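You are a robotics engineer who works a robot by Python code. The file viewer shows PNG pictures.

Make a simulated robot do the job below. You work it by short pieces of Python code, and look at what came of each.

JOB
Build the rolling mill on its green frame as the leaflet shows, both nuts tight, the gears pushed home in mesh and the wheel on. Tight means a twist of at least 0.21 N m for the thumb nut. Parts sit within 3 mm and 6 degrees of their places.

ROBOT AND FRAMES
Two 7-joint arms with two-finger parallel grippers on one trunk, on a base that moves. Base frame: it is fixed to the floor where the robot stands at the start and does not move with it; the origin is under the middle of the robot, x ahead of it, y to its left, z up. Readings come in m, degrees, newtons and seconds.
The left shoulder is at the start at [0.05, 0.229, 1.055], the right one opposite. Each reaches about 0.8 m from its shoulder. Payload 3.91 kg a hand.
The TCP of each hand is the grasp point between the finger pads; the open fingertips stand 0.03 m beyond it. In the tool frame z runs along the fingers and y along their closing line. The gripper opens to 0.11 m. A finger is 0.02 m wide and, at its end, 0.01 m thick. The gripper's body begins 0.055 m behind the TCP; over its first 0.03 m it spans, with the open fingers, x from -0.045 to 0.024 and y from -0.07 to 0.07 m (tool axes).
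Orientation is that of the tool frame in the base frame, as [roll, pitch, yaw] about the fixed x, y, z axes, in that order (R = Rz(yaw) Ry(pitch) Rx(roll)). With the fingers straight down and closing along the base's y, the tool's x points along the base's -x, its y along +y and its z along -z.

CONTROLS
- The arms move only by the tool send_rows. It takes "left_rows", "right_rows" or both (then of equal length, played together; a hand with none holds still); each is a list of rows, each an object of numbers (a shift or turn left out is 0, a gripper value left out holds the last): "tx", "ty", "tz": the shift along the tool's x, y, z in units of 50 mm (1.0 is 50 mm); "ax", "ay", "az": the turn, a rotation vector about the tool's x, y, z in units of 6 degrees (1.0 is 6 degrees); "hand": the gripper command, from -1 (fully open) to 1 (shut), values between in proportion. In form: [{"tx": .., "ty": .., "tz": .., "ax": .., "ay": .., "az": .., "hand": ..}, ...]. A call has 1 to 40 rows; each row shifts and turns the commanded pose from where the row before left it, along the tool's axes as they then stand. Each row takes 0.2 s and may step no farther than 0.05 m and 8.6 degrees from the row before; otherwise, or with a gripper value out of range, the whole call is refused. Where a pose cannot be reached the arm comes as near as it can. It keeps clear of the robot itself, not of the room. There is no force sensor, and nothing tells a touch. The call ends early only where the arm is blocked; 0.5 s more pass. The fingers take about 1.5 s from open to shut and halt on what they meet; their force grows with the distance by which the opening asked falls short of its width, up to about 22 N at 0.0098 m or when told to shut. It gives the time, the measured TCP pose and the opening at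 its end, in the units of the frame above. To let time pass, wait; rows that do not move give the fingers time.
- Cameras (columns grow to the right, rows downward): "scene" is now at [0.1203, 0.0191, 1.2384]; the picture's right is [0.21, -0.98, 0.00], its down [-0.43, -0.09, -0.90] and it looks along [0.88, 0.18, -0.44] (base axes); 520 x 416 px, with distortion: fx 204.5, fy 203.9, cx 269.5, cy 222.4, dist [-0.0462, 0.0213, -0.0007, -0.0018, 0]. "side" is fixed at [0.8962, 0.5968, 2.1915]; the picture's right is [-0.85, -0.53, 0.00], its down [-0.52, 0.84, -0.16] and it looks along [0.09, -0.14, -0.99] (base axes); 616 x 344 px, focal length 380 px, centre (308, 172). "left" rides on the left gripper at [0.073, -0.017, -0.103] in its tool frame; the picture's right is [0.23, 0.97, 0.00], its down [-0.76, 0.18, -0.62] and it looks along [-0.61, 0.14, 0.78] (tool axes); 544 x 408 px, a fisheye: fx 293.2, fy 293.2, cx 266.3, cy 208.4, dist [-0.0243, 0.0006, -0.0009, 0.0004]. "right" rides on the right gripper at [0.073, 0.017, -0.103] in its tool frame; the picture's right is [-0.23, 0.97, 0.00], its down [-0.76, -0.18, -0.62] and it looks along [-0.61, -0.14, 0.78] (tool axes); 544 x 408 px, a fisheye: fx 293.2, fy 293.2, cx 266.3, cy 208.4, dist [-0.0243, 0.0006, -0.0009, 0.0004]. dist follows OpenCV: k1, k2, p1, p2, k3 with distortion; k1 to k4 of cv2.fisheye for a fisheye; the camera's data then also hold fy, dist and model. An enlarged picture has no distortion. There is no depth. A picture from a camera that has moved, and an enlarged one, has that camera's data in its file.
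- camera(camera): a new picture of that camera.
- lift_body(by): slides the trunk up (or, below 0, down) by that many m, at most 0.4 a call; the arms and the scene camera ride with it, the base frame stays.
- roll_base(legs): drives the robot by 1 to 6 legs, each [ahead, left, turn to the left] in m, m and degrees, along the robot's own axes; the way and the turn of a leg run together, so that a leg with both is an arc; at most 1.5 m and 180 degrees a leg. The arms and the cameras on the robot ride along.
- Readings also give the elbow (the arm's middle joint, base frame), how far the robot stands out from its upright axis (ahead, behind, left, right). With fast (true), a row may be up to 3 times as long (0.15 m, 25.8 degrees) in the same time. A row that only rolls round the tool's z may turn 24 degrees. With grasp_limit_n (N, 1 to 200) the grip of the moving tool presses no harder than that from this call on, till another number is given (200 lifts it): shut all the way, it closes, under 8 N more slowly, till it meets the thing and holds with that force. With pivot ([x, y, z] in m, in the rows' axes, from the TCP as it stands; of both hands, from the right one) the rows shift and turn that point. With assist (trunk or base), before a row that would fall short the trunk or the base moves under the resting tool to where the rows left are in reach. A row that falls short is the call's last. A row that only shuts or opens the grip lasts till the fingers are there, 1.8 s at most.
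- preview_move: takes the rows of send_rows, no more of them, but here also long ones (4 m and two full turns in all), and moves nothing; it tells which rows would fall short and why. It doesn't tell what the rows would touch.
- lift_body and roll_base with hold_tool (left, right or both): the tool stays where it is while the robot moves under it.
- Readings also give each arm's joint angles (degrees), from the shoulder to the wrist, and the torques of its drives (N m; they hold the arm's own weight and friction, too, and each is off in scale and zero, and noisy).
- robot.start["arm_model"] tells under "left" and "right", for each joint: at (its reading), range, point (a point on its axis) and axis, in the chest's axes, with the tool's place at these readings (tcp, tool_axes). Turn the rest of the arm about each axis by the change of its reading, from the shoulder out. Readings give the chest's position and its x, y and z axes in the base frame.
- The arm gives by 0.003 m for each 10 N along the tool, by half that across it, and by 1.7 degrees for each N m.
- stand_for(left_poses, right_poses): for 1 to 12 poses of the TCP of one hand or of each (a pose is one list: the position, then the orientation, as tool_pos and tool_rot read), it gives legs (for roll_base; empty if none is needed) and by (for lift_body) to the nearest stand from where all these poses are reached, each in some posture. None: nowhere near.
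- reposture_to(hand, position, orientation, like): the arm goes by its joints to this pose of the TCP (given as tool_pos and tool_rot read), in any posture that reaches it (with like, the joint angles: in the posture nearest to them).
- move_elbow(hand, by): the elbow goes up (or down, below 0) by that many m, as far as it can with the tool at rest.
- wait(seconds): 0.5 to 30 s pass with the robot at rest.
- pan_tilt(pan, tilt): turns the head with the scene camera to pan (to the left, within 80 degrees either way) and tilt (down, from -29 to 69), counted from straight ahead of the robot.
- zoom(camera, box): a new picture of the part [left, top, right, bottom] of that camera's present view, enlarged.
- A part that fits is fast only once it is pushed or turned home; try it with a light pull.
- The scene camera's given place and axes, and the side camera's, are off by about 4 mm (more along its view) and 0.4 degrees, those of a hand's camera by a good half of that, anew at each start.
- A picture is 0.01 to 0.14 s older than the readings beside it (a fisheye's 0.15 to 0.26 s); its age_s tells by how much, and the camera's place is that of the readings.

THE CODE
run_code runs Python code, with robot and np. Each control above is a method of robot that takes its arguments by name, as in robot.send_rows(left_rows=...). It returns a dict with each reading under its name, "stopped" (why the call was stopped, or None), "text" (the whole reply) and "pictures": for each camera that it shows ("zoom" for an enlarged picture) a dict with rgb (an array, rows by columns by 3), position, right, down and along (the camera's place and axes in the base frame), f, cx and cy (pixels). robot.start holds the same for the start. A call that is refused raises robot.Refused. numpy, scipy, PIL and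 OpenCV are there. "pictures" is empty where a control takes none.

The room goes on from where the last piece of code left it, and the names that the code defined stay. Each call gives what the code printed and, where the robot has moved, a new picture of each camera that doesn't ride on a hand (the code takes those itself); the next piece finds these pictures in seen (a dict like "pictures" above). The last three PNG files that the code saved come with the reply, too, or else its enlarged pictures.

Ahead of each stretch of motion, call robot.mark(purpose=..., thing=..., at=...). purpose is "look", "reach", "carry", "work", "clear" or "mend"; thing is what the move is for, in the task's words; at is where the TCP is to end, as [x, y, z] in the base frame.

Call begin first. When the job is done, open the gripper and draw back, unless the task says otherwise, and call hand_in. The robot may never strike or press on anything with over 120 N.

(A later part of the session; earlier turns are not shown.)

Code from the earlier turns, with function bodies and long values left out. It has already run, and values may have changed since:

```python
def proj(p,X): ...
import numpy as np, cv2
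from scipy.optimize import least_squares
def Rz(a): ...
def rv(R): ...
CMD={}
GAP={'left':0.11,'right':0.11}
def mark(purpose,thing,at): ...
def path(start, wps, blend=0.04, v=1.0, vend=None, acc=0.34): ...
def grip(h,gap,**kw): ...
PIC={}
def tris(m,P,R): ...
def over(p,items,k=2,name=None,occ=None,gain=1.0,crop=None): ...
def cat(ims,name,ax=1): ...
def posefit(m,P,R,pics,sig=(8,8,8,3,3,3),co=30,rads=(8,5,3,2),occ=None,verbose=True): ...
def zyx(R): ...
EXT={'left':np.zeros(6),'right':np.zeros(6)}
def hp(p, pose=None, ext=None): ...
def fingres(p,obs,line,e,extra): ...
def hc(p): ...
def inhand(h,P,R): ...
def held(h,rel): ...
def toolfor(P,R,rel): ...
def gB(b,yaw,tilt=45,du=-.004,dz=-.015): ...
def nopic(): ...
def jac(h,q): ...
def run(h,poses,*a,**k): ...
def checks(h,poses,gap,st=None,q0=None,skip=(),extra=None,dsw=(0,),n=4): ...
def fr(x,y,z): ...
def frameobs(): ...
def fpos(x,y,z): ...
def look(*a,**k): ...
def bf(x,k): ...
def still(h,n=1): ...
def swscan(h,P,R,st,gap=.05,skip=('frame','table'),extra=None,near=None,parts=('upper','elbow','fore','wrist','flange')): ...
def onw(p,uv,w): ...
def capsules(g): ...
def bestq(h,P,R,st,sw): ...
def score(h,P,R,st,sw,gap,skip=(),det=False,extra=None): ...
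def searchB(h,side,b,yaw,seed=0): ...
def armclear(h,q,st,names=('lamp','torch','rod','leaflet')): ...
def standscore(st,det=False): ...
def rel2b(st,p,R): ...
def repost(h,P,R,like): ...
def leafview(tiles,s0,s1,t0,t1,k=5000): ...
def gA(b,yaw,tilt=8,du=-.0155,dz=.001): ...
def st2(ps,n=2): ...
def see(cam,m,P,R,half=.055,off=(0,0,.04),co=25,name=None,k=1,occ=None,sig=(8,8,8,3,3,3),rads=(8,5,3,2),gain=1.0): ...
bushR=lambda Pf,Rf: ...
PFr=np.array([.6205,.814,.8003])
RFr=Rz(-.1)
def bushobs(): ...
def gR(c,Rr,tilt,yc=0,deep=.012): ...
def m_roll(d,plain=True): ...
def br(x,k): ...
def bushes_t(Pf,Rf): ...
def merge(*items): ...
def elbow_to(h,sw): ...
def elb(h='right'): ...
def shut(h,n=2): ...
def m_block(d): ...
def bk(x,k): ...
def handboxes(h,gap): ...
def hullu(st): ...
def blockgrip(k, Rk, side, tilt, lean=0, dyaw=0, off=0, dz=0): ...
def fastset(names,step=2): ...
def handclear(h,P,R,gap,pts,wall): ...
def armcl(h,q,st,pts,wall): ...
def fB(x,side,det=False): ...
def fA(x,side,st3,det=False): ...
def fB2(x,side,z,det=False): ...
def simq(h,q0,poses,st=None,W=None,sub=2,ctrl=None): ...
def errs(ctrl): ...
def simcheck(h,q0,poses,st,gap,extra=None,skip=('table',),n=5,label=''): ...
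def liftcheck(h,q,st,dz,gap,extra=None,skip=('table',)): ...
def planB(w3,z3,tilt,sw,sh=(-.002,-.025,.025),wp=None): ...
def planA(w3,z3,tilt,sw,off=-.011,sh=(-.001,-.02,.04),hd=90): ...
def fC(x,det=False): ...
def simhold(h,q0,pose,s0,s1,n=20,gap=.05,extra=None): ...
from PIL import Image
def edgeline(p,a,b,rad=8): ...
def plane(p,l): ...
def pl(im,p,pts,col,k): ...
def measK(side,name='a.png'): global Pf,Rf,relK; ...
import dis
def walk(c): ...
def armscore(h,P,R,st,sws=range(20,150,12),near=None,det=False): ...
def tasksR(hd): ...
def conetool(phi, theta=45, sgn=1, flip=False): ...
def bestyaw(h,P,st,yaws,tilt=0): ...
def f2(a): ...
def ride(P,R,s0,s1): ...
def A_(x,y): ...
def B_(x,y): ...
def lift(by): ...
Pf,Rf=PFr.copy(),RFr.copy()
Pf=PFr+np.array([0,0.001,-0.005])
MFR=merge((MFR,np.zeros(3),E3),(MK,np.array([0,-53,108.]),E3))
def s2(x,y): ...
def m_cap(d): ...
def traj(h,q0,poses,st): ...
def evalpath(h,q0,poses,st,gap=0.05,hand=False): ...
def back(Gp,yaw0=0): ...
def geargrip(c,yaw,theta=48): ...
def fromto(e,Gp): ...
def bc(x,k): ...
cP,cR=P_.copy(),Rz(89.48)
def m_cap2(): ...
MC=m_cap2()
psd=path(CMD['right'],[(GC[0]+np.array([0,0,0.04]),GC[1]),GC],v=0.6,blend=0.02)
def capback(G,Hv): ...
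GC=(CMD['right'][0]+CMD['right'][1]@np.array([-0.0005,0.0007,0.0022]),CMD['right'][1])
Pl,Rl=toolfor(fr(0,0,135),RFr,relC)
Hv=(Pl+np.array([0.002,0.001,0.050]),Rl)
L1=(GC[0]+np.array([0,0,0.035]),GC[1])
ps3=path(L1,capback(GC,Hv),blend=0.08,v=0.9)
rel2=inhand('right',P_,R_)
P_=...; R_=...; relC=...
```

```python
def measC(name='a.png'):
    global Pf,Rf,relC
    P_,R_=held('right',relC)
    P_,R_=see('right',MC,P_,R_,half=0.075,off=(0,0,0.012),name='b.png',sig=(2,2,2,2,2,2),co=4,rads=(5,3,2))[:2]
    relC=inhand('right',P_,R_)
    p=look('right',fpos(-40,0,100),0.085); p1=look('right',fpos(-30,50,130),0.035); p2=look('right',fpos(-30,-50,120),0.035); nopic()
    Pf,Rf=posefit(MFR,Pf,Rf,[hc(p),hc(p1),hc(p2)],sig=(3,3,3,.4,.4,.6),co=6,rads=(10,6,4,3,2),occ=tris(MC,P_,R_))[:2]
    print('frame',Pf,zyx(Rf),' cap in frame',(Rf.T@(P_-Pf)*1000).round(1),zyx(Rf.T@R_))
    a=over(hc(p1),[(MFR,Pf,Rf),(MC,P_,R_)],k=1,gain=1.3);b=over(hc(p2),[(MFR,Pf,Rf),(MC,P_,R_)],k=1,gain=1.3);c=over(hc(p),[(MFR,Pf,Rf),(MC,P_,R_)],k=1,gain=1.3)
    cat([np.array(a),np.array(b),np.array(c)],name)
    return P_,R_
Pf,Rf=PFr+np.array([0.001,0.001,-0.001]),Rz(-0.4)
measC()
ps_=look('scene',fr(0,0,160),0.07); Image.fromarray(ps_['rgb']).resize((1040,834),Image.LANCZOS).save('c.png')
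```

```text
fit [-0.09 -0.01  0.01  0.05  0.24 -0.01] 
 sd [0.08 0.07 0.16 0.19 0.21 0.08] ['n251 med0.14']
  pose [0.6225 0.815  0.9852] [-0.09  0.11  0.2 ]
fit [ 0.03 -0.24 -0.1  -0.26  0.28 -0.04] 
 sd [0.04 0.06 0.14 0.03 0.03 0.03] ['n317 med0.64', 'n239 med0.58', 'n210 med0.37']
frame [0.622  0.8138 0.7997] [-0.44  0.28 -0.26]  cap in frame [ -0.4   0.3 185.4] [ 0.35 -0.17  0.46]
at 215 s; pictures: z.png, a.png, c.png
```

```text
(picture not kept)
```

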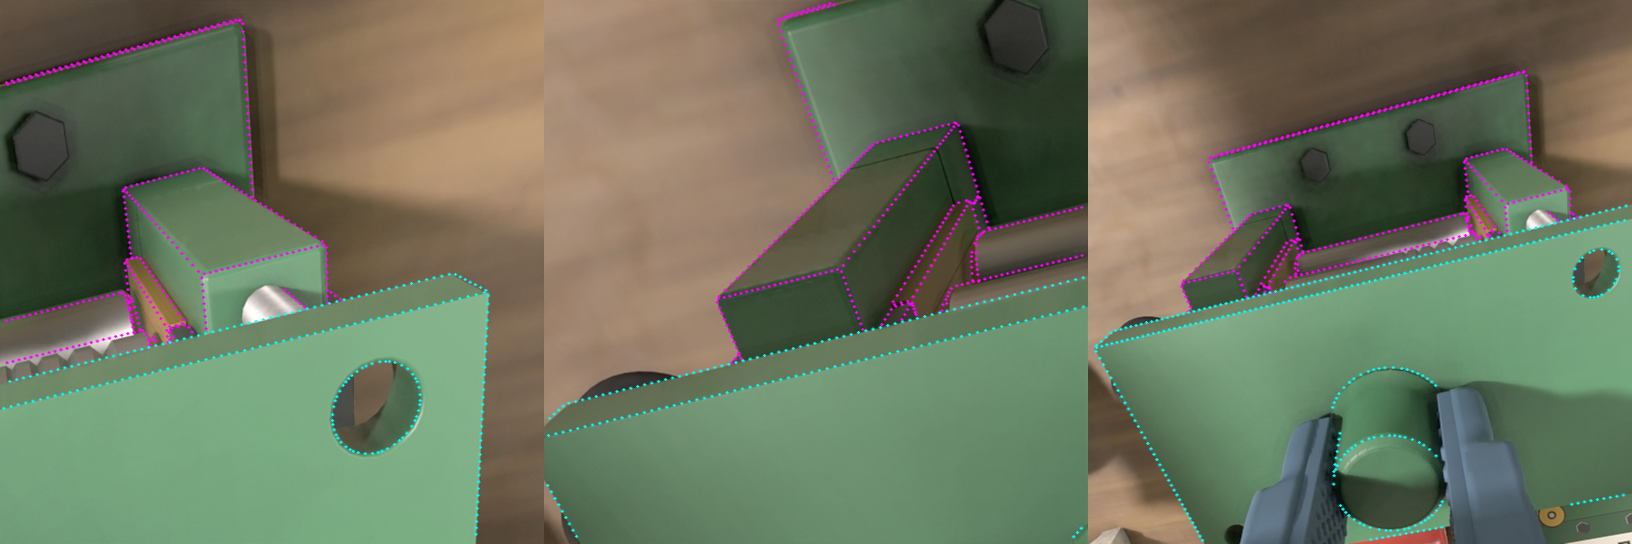

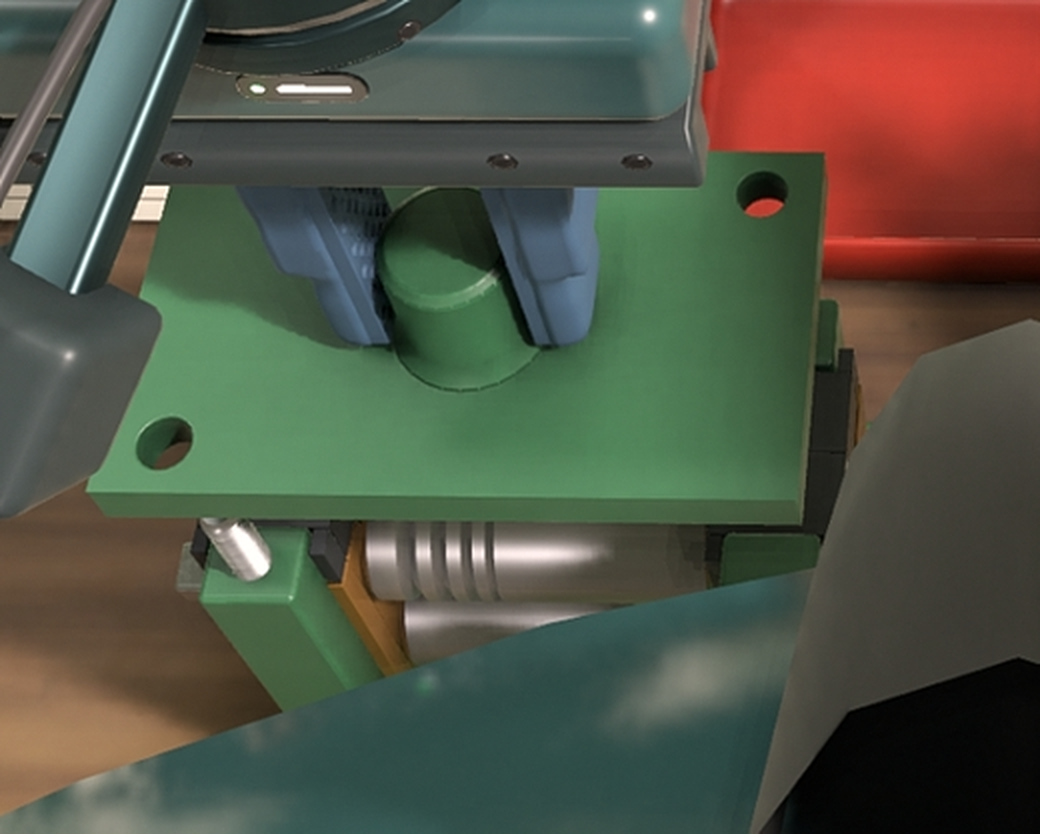

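```python
T=toolfor(fpos(0,0,167),Rf,relC)
run('right',st2(path(CMD['right'],[T],v=0.2)))
measC()
ps_=look('scene',fr(0,0,160),0.07); Image.fromarray(ps_['rgb']).resize((1040,834),Image.LANCZOS).save('c.png')
```

```text
t 216.0 stand [0.3108 0.7033 1.2772 0.5   ]
right P [0.6238 0.8154 1.0152] yaw,tilt,roll [ 0.5  0.4 -0.1] gap 0.0259 q [  96.1   -7.  -107.9   96.8   93.7  -71.   102.3] sw 107 | meas-cmd mm [0.4 0.3 0.2] deg [ 0.22 -0.24  0.42]
   torq [15.69, 0.5, 11.1, -1.31, 0.14, -0.03, 0.0]
fit [ 0.04  0.   -0.02  0.04 -0.03 -0.  ] 
 sd [0.08 0.07 0.18 0.2  0.21 0.08] ['n248 med0.19']
  pose [0.6228 0.8146 0.9667] [-0.44  0.24 -0.22]
fit [-0.22  0.17 -0.16  0.15  0.29 -0.36] 
 sd [0.04 0.06 0.2  0.05 0.04 0.04] ['n269 med0.53', 'n209 med0.67', 'n181 med0.40']
frame [0.6212 0.8145 0.799 ] [-0.79  0.57 -0.12]  cap in frame [ -0.1  -0.3 167.7] [ 0.35 -0.33 -0.11]
at 216 s; pictures: scene, side, z.png, a.png, c.png
```

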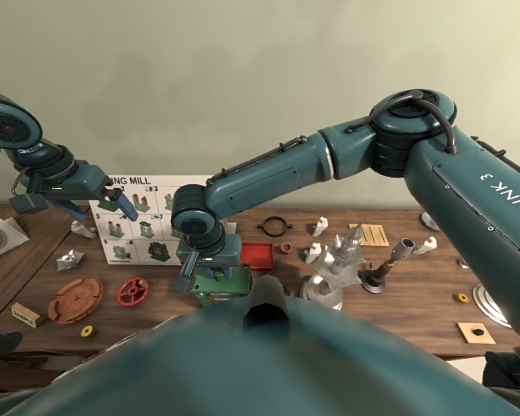

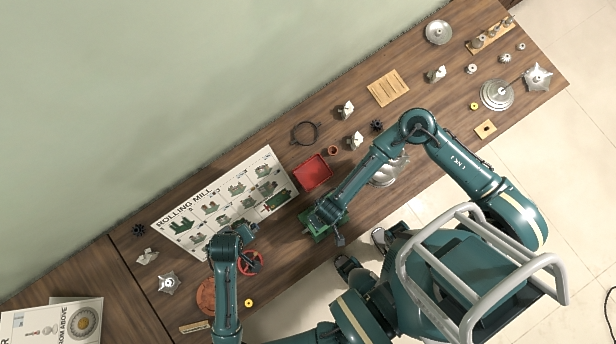

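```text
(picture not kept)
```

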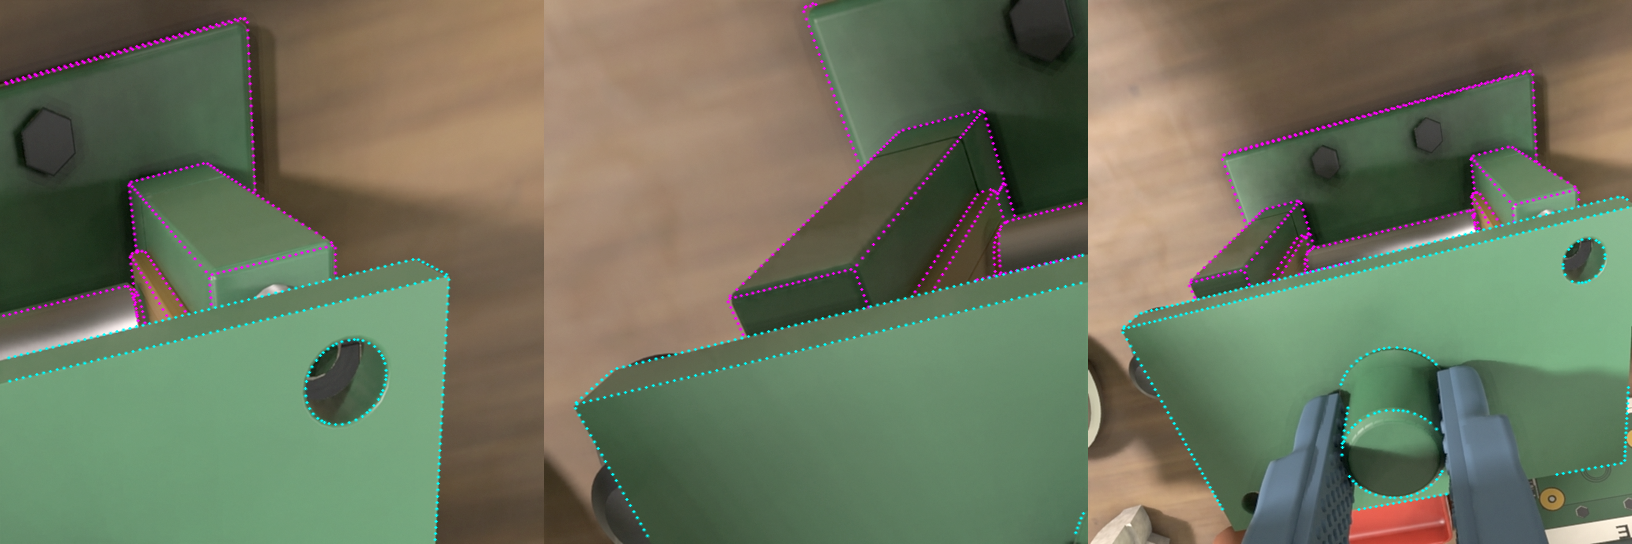

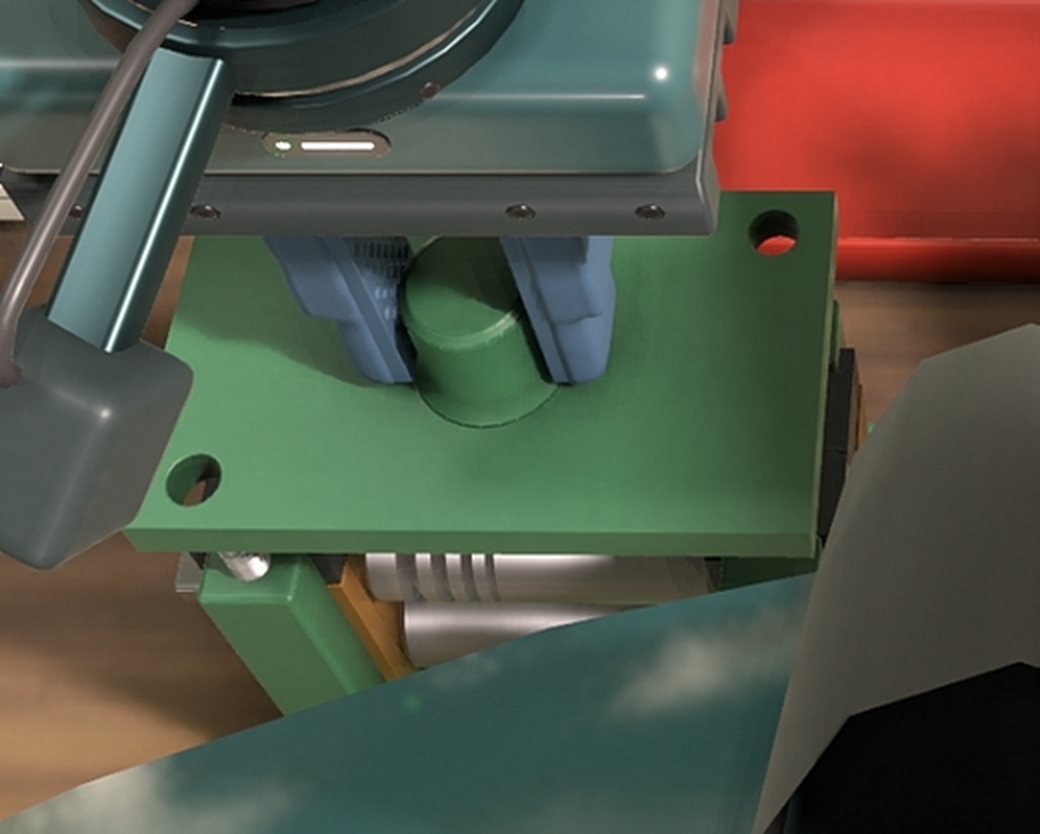

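```python
T=toolfor(fpos(0,0.1,152),Rf@Rz(0.1),relC)
run('right',st2(path(CMD['right'],[T],v=0.1)))
measC()
ps_=look('scene',fr(0,0,150),0.07); Image.fromarray(ps_['rgb']).resize((1040,834),Image.LANCZOS).save('c.png')
```

```text
t 217.3 stand [0.3109 0.7033 1.2772 0.5   ]
right P [0.6237 0.815  0.9989] yaw,tilt,roll [ 0.1 -0.1 -0.1] gap 0.0259 q [  94.2   -7.4 -109.4   95.8   92.3  -69.9  102.5] sw 107 | meas-cmd mm [ 0.1 -0.3 -0.5] deg [ 0.1  -0.06  0.27]
   torq [15.03, 0.67, 11.23, -0.63, 0.53, 0.12, 0.01]
fit [ 0.04  0.   -0.03 -0.04 -0.05  0.03] 
 sd [0.08 0.07 0.18 0.2  0.21 0.08] ['n250 med0.14']
  pose [0.6228 0.8149 0.951 ] [-0.67  0.52 -0.16]
fit [ 0.21  0.59  0.95  0.22 -0.06  0.17] 
 sd [0.04 0.06 0.2  0.05 0.03 0.04] ['n253 med0.59', 'n187 med0.67', 'n163 med0.32']
frame [0.6222 0.8154 0.8005] [-0.63  0.52  0.1 ]  cap in frame [ -0.8  -0.2 150.5] [-0.04  0.01 -0.26]
at 217 s; pictures: scene, side, z.png, a.png, c.png
```

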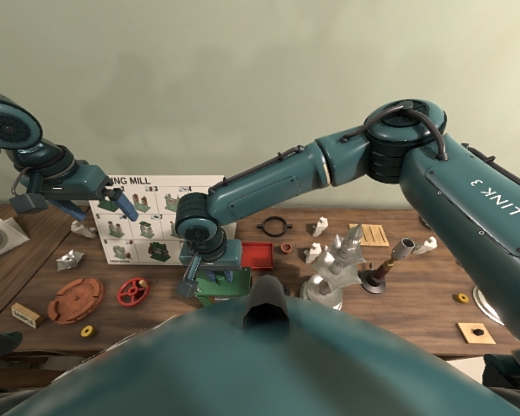

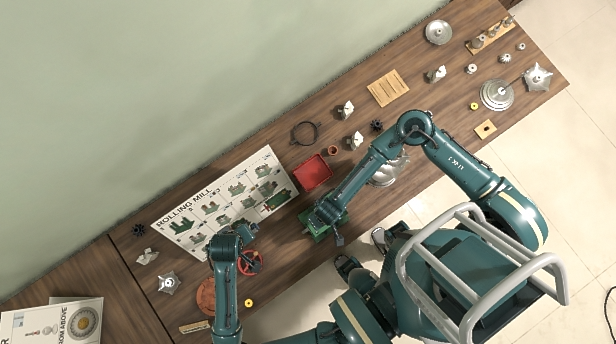

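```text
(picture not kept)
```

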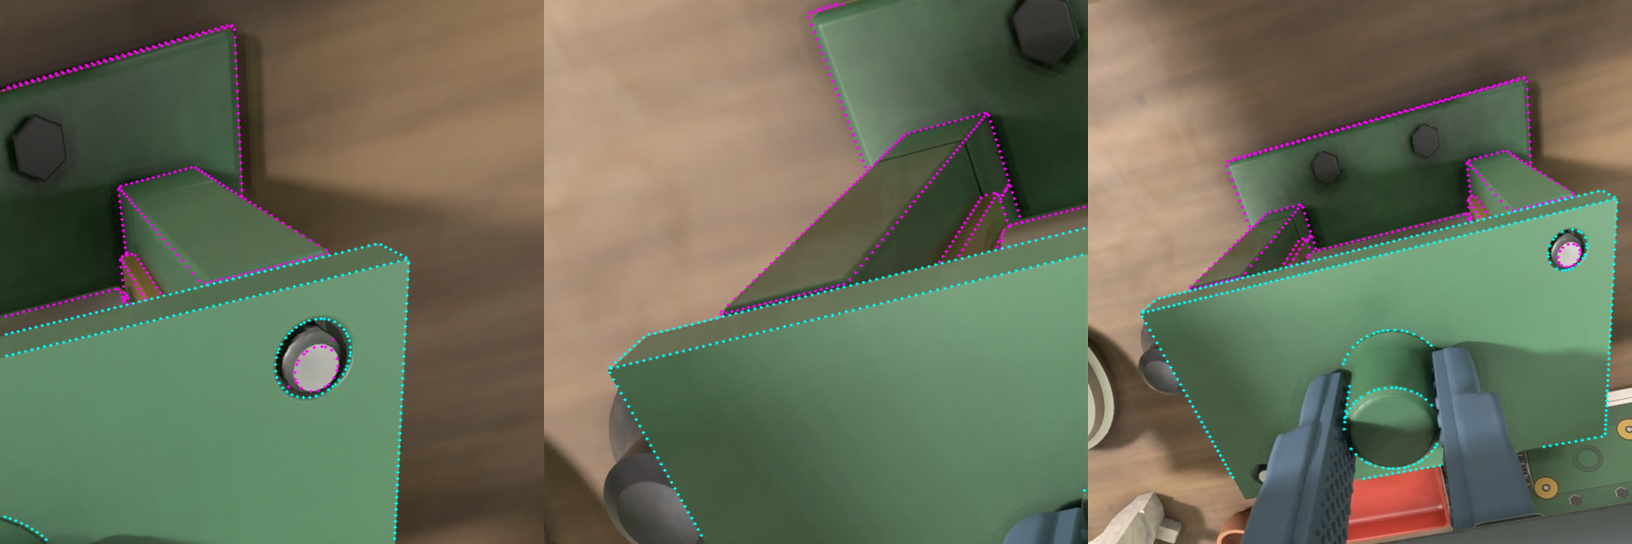

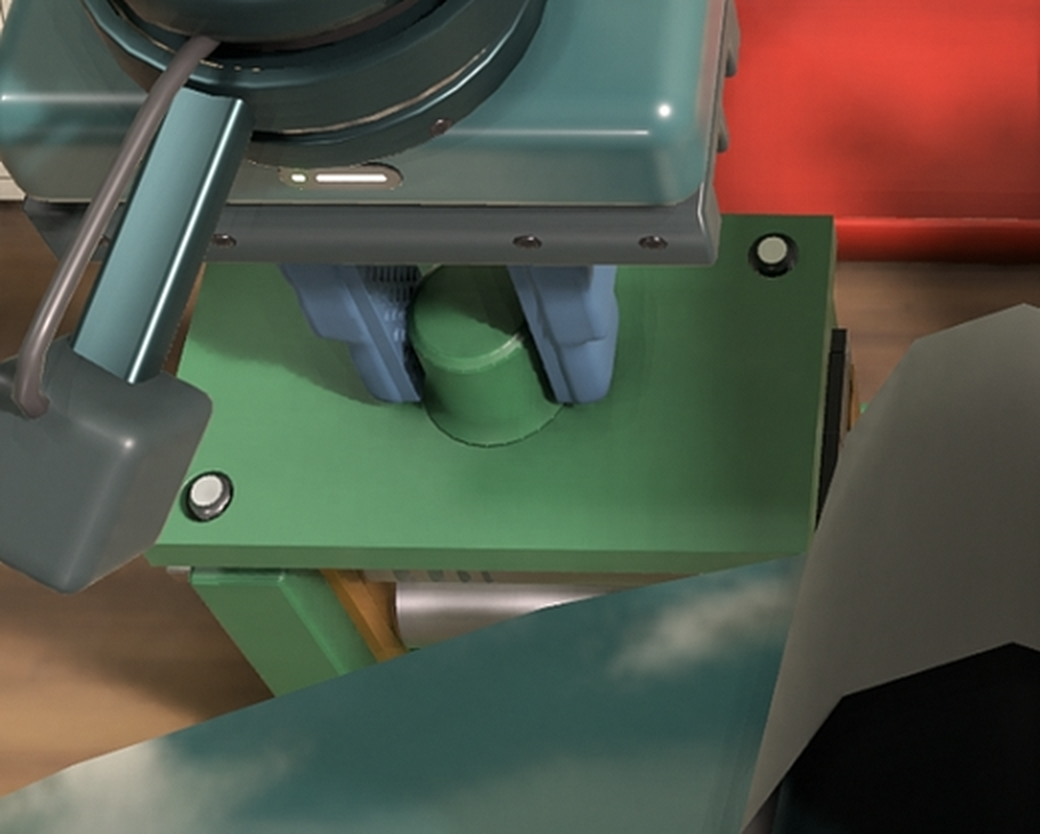

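```python
T=(CMD['right'][0]+Rf@np.array([0.0005,0.0001,-0.0170]),CMD['right'][1])
run('right',st2(path(CMD['right'],[T],v=0.1)))
measC()
ps_=look('scene',fr(0,0,150),0.07); Image.fromarray(ps_['rgb']).resize((1040,834),Image.LANCZOS).save('c.png')
```

```text
t 218.8 stand [0.3107 0.7033 1.2772 0.5   ]
right P [0.6238 0.8143 0.983 ] yaw,tilt,roll [-0.1 -0.2  0.1] gap 0.0259 q [  92.4   -7.8 -110.9   94.9   90.7  -68.7  102.6] sw 107 | meas-cmd mm [-0.2 -1.2  0.6] deg [0.3  0.03 0.07]
   torq [15.83, 0.08, 10.41, -0.71, 0.34, -0.06, -0.01]
fit [ 0.09 -0.05 -0.01  0.03 -0.21  0.07] 
 sd [0.08 0.08 0.18 0.2  0.21 0.09] ['n238 med0.17']
  pose [0.6232 0.815  0.934 ] [-0.6   0.31 -0.12]
fit [-0.09  0.15 -1.54 -0.15 -0.07  0.14] 
 sd [0.04 0.06 0.16 0.04 0.03 0.04] ['n235 med0.49', 'n180 med0.69', 'n133 med0.35']
frame [0.6221 0.8155 0.799 ] [-0.48  0.45 -0.04]  cap in frame [  0.1  -0.6 135. ] [-0.12 -0.14 -0.08]
at 219 s; pictures: scene, side, z.png, a.png, c.png
```

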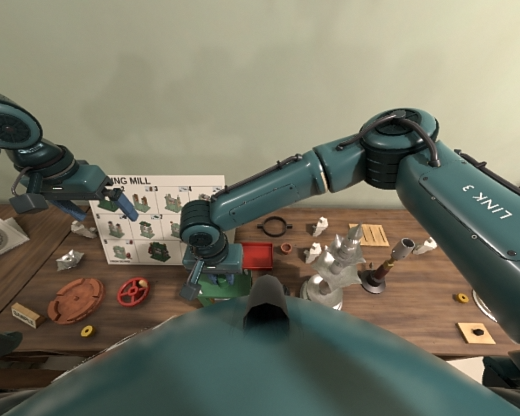

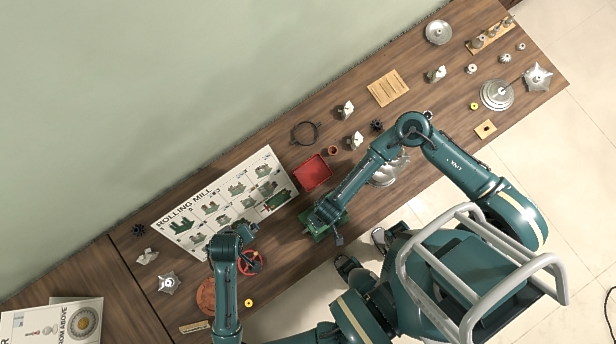

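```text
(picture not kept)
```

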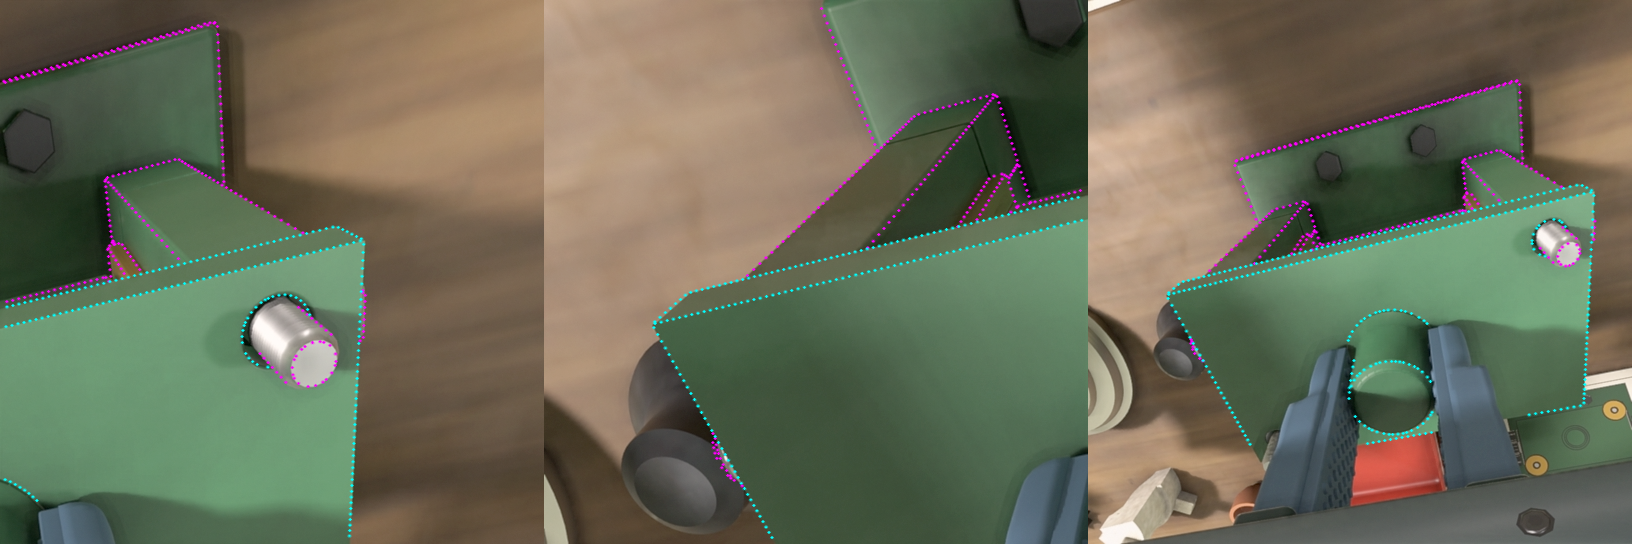

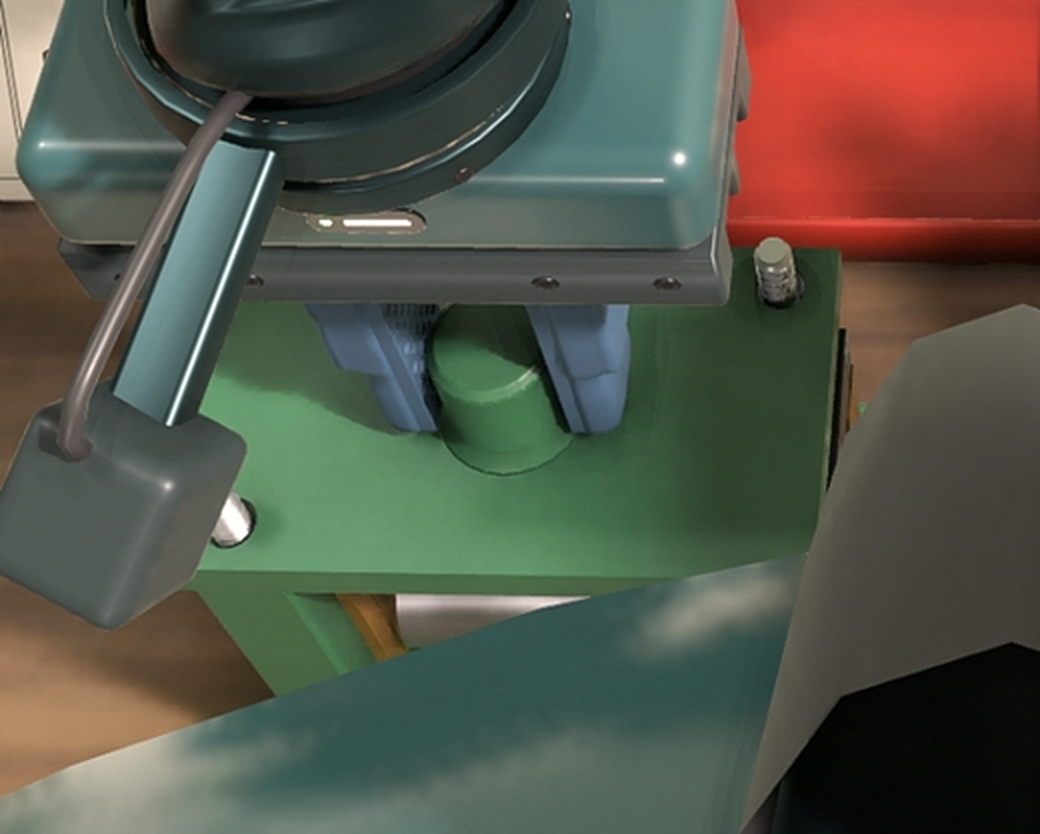

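```python
mark('clear','cap',CMD['right'][0]+np.array([0,0,0.07]))
grip('right',0.046); still('right',1)
P_,R_=see('right',MC,fpos(0,0,135),Rf,half=0.075,off=(0,0,0.012),name='b.png',sig=(2,2,2,2,2,2),co=8,rads=(5,3,2))[:2]
p=look('right',fpos(-40,0,100),0.085)
Pf,Rf=posefit(MFR,Pf+np.array([0,0,P_[2]-0.934]),Rf,[hc(p)],sig=(3,3,3,.4,.4,.6),co=4,rads=(6,4,3,2),occ=tris(MC,P_,R_))[:2]
print('cap in frame',(Rf.T@(P_-Pf)*1000).round(1),zyx(Rf.T@R_))
dis.dis(fingres); dis.dis(hp)
```

```text
BINARY_OP                5 (*)
              LOAD_FAST_LOAD_FAST    150 (sy, g)
              BINARY_OP                5 (*)
              LOAD_CONST               9 (0.03)
              LOAD_FAST                4 (extra)
              LOAD_CONST               4 (2)
              BINARY_SUBSCR
              LOAD_CONST               6 (0.001)
              BINARY_OP                5 (*)
              BINARY_OP                0 (+)
              BUILD_LIST               3
              CALL                     2
              LOAD_FAST               10 (uv)
              BINARY_OP               10 (-)
              LOAD_CONST              10 (0.7)
              BINARY_OP               11 (/)
              CALL                     1
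              BINARY_OP               13 (+=)
              STORE_FAST               7 (o)
              JUMP_BACKWARD           64 (to L1)
      L2:     END_FOR
              POP_TOP

 15           LOAD_GLOBAL              7 (proj + NULL)
              LOAD_FAST                5 (q)
              LOAD_CONST              11 (0.024)
              LOAD_FAST                4 (extra)
              LOAD_CONST              12 (3)
              BINARY_SUBSCR
              LOAD_CONST               6 (0.001)
              BINARY_OP                5 (*)
              BINARY_OP                0 (+)
              LOAD_CONST              13 (-0.02)
              LOAD_CONST              14 (-0.055)
              BUILD_LIST               3
              LOAD_CONST              11 (0.024)
              LOAD_FAST                4 (extra)
              LOAD_CONST              12 (3)
              BINARY_SUBSCR
              LOAD_CONST               6 (0.001)
              BINARY_OP                5 (*)
              BINARY_OP                0 (+)
              LOAD_CONST              15 (0.02)
              LOAD_CONST              14 (-0.055)
              BUILD_LIST               3
              BUILD_LIST               2
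              CALL                     2
              UNPACK_SEQUENCE          2
              STORE_FAST_STORE_FAST  188 (a, b)
              LOAD_GLOBAL              8 (np)
              LOAD_ATTR               11 (array + NULL|self)
              LOAD_FAST_LOAD_FAST    203 (b, a)
              BINARY_OP               10 (-)
              LOAD_CONST               8 (1)
              BINARY_SUBSCR
              UNARY_NEGATIVE
              LOAD_FAST_LOAD_FAST    203 (b, a)
              BINARY_OP               10 (-)
              LOAD_CONST               5 (0)
              BINARY_SUBSCR
              BUILD_LIST               2
              CALL                     1
              STORE_FAST_LOAD_FAST   221 (n, n)
              LOAD_GLOBAL              8 (np)
              LOAD_ATTR               12 (linalg)
              LOAD_ATTR               15 (norm + NULL|self)
              LOAD_FAST               13 (n)
              CALL                     1
              BINARY_OP               24 (/=)
              STORE_FAST              13 (n)

 16           LOAD_FAST                2 (line)
              GET_ITER
      L3:     FOR_ITER                47 (to L4)
              STORE_FAST_LOAD_FAST   167 (uv, o)
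              LOAD_ATTR               17 (append + NULL|self)
              LOAD_GLOBAL              8 (np)
              LOAD_ATTR               11 (array + NULL|self)
              LOAD_FAST               10 (uv)
              CALL                     1
              LOAD_FAST               11 (a)
              BINARY_OP               10 (-)
              LOAD_FAST               13 (n)
              BINARY_OP                4 (@)
              LOAD_CONST              10 (0.7)
              BINARY_OP               11 (/)
              CALL                     1
              POP_TOP
              JUMP_BACKWARD           49 (to L3)
      L4:     END_FOR
              POP_TOP

 17           LOAD_FAST                7 (o)
              RETURN_VALUE
  6           RESUME                   0

  8           LOAD_FAST                0 (p)
              LOAD_CONST               1 ('cam')
              BINARY_SUBSCR
              STORE_FAST_LOAD_FAST    50 (h, ext)
              POP_JUMP_IF_NOT_NONE     9 (to L1)
              LOAD_GLOBAL              0 (EXT)
              LOAD_FAST                3 (h)
              BINARY_SUBSCR
              JUMP_FORWARD             1 (to L2)
      L1:     LOAD_FAST                2 (ext)
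      L2:     STORE_FAST               4 (e)
              LOAD_GLOBAL              3 (nominal + NULL)
              LOAD_FAST                3 (h)
              CALL                     1
              UNPACK_SEQUENCE          2
              STORE_FAST_STORE_FAST   86 (c, A)
              LOAD_FAST_LOAD_FAST     84 (c, e)
              LOAD_CONST               0 (None)
              LOAD_CONST               2 (3)
              BINARY_SLICE
              LOAD_CONST               3 (0.001)
              BINARY_OP                5 (*)
              BINARY_OP                0 (+)
              STORE_FAST               5 (c)
              LOAD_GLOBAL              5 (Rv + NULL)
              LOAD_GLOBAL              6 (np)
              LOAD_ATTR                9 (radians + NULL|self)
              LOAD_FAST                4 (e)
              LOAD_CONST               2 (3)
              LOAD_CONST               0 (None)
              BINARY_SLICE
              CALL                     1
              CALL                     1
              LOAD_FAST                6 (A)
              BINARY_OP                4 (@)
              STORE_FAST               6 (A)

  9           LOAD_FAST                1 (pose)
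              POP_JUMP_IF_NONE         2 (to L3)
              LOAD_FAST                1 (pose)
              JUMP_FORWARD            13 (to L4)
      L3:     LOAD_GLOBAL             11 (meas + NULL)
              LOAD_FAST_LOAD_FAST     48 (h, p)
              LOAD_CONST               4 ('read')
              BINARY_SUBSCR
              CALL                     2
      L4:     UNPACK_SEQUENCE          2
              STORE_FAST_STORE_FAST  120 (P, R)
              LOAD_GLOBAL             13 (gimg + NULL)
              LOAD_FAST                0 (p)
              CALL                     1
              POP_TOP
              LOAD_GLOBAL             15 (dict + NULL)
              LOAD_FAST                0 (p)
              CALL                     1
              STORE_FAST_LOAD_FAST   151 (q, P)
              LOAD_FAST_LOAD_FAST    133 (R, c)
              BINARY_OP                4 (@)
              BINARY_OP                0 (+)
              LOAD_FAST                9 (q)
              LOAD_CONST               5 ('position')
              STORE_SUBSCR
              LOAD_FAST_LOAD_FAST    134 (R, A)
              BINARY_OP                4 (@)
              LOAD_ATTR               16 (T)
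              UNPACK_SEQUENCE          3
              LOAD_FAST                9 (q)
              LOAD_CONST               6 ('right')
              STORE_SUBSCR
              LOAD_FAST                9 (q)
              LOAD_CONST               7 ('down')
              STORE_SUBSCR
              LOAD_FAST                9 (q)
              LOAD_CONST               8 ('along')
              STORE_SUBSCR

 10           LOAD_GLOBAL             19 (handocc + NULL)
              LOAD_FAST_LOAD_FAST     55 (h, P)
              LOAD_FAST                8 (R)
              BUILD_TUPLE              2
              LOAD_FAST                0 (p)
              LOAD_CONST               4 ('read')
              BINARY_SUBSCR
              LOAD_FAST                3 (h)
              LOAD_CONST               9 ('_finger_gap')
              BINARY_OP                0 (+)
              BINARY_SUBSCR
              CALL                     3
              LOAD_FAST                9 (q)
              LOAD_CONST              10 ('occ')
              STORE_SUBSCR
              LOAD_FAST                9 (q)
              RETURN_VALUE
at 220 s; pictures: scene, side, b.png
```

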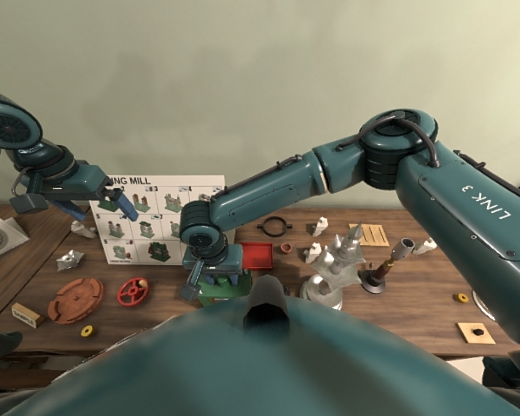

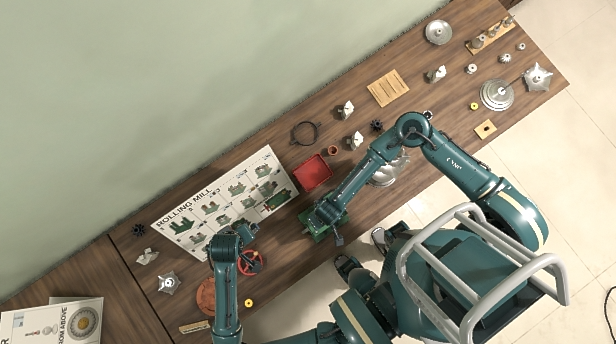

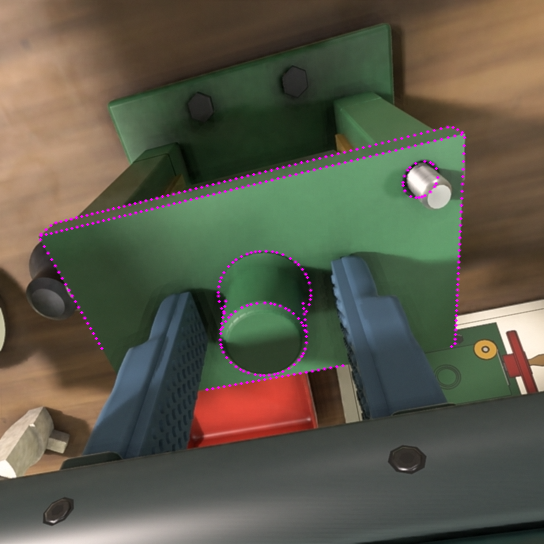

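```python
print('cap in frame',(Rf.T@(P_-Pf)*1000).round(1),zyx(Rf.T@R_)); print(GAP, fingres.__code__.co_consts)
for h in ('right','left'):
    P,R=CMD[h]
    PIC['self_'+h]=look(h,P+R@np.array([0.02,0,-0.03]),0.062)
    print(PIC['self_'+h]['f'])
    Image.fromarray(PIC['self_'+h]['rgb']).resize((1360,1360),Image.LANCZOS).save('a.png' if h=='right' else 'b.png')
```

```text
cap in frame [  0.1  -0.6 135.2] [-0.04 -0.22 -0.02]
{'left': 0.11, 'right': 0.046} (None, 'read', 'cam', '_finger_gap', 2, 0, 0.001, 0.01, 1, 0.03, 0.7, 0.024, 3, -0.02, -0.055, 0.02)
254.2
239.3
at 220 s; pictures: a.png, b.png
```

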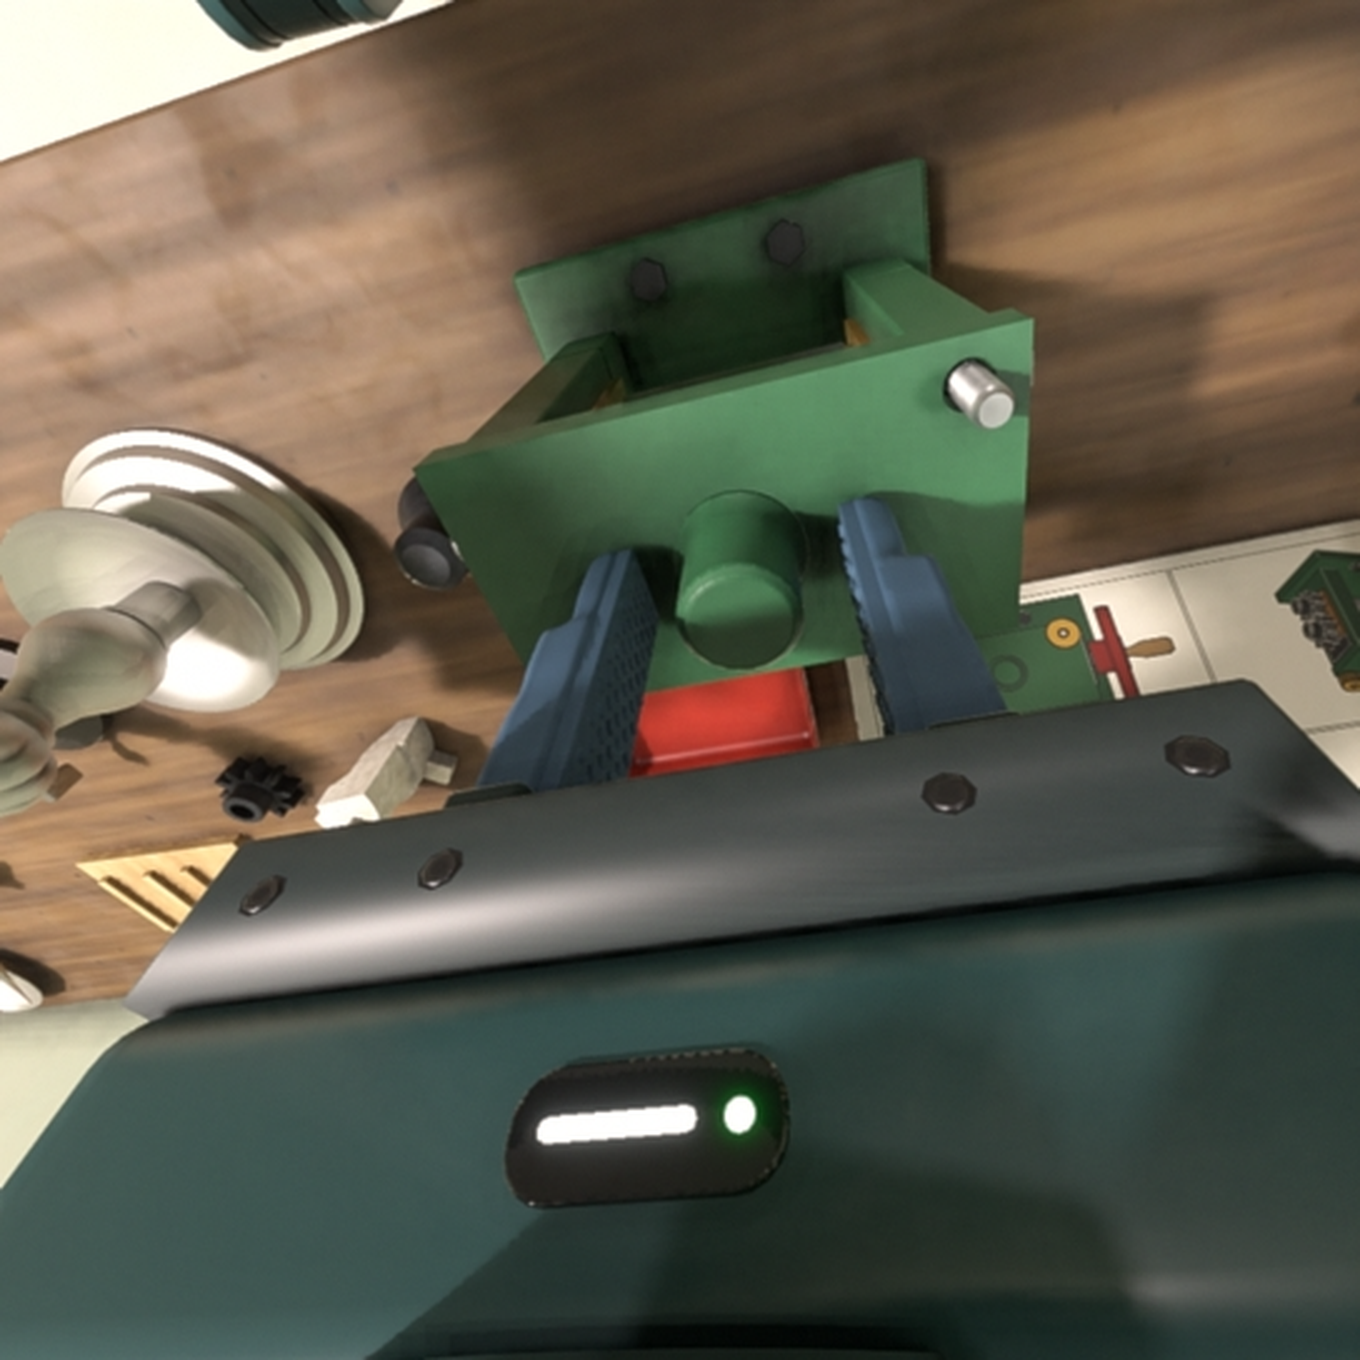

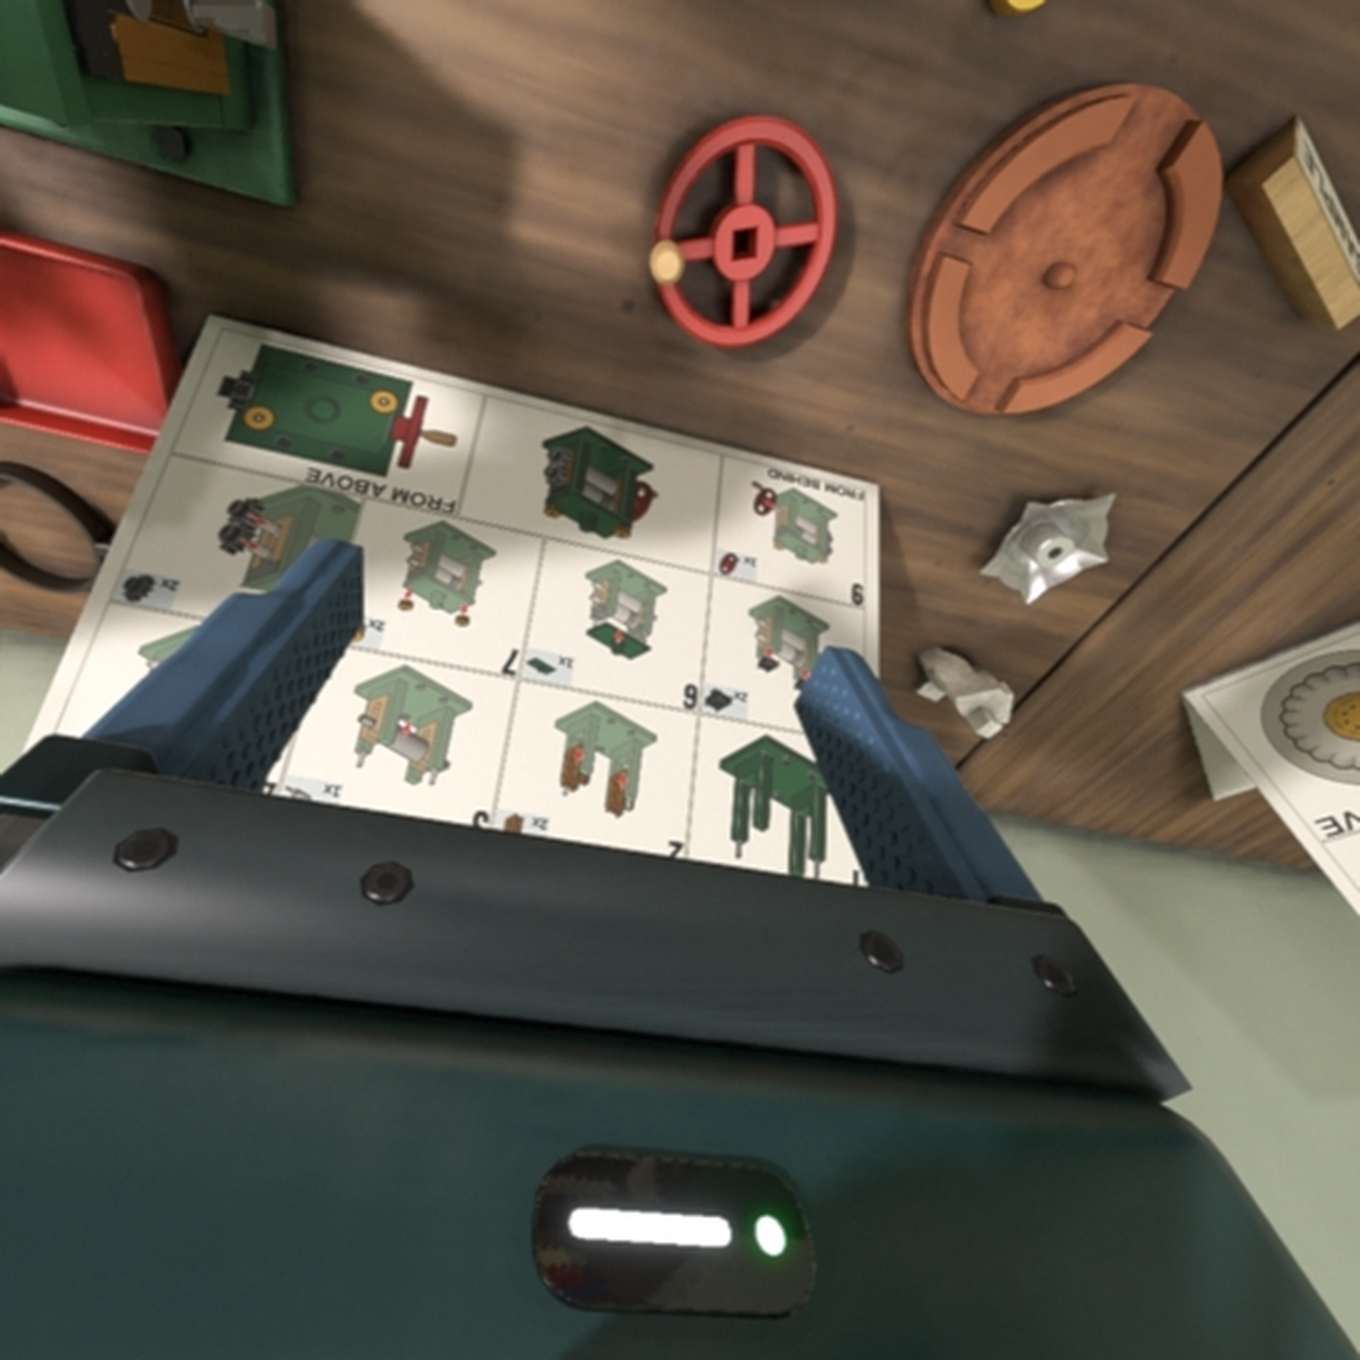

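```python
def _k(x,y): return np.array([(x+.5)/2.5-.5,(y+.5)/2.5-.5])
OB={'right':dict(s=[(262,894),(440,869),(949,793),(1197,756)],c=[(241,843),(1249,680)],led=(740,1114),bar=[(537,1131),(697,1117)],tip=[(1,-1,(633,549)),(1,1,(840,508))]),
    'left':dict(s=[(146,849),(386,883),(881,951),(1054,974)],c=[(98,771),(1070,917)],led=(770,1235),bar=[(569,1222),(731,1232)],tip=[(1,-1,(363,547)),(1,1,(823,650)),(-1,1,(796,707))])}
ER=EXT['right'].copy()
def calres(x,det=False):
    o=[]
    xs,a,b,zs,xc,yc,zc,xl,yl,zl,y0,y1,tx,tz,ty=x[12:]
    for h,e in (('left',x[:6]),('right',x[6:12])):
        p=PIC['self_'+h]; q=hp(p,pose=(np.zeros(3),np.eye(3)),ext=e); ob=OB[h]; g=p['read'][h+'_finger_gap']*500
        X=[(xs,-b,zs),(xs,-a,zs),(xs,a,zs),(xs,b,zs),(xc,-yc,zc),(xc,yc,zc),(xl,yl,zl),(xl,y0,zl),(xl,y1,zl)]+[(sx*tx,sy*(g+ty),tz) for sx,sy,_ in ob['tip']]
        U=ob['s']+ob['c']+[ob['led']]+ob['bar']+[t[2] for t in ob['tip']]
        r_=proj(q,np.array(X)*1e-3)[:,:2]-np.array([_k(*u) for u in U])
        if det: print(h,r_.round(1).tolist())
        o+=list(r_.ravel()/0.7)
    o+=list(x[:6]/np.r_[3,3,3,.3,.3,.3])+list((x[6:12]-ER)/np.r_[.4,.4,.4,.1,.1,.1])+[(tx-10)/1,(tz-30)/1,ty/.5,(zc+55)/2]
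    return np.array(o)
x0=np.r_[np.zeros(6),ER,24,25,45,-62,24,52,-55,26,6,-88,-8,3,10,30,0]
s=least_squares(calres,x0,diff_step=None,x_scale=1.0); calres(s.x,True)
print(s.x.round(2)); print(np.sqrt(np.diag(np.linalg.inv(s.jac.T@s.jac))).round(2)[:12])
```

```text
left [[-0.2, 0.2], [0.2, -0.1], [-0.0, -0.0], [-0.4, 0.3], [0.2, -0.4], [0.6, 0.9], [0.1, -0.2], [0.0, -0.1], [-0.0, -0.0], [-0.8, 0.9], [0.8, -0.9], [-1.1, -0.4]]
right [[-0.1, 0.3], [-0.2, -0.3], [0.1, -0.2], [-0.1, -0.2], [0.7, 0.0], [0.1, -0.4], [-0.1, 0.1], [-0.0, 0.0], [0.0, 0.3], [0.2, 0.7], [-0.8, -0.5]]
[ -1.56   0.56   6.04   0.11   0.06   0.03  -4.45   0.38   2.09   0.02  -0.27  -0.08  22.71  24.94  45.41 -63.14  21.97  54.54 -54.5   23.95   6.43 -86.87
  -7.22   3.66   9.17  29.81   0.48]
[0.41 0.38 0.41 0.11 0.18 0.15 0.33 0.24 0.37 0.07 0.09 0.08]
at 220 s; pictures: none, as the robot has not moved
```

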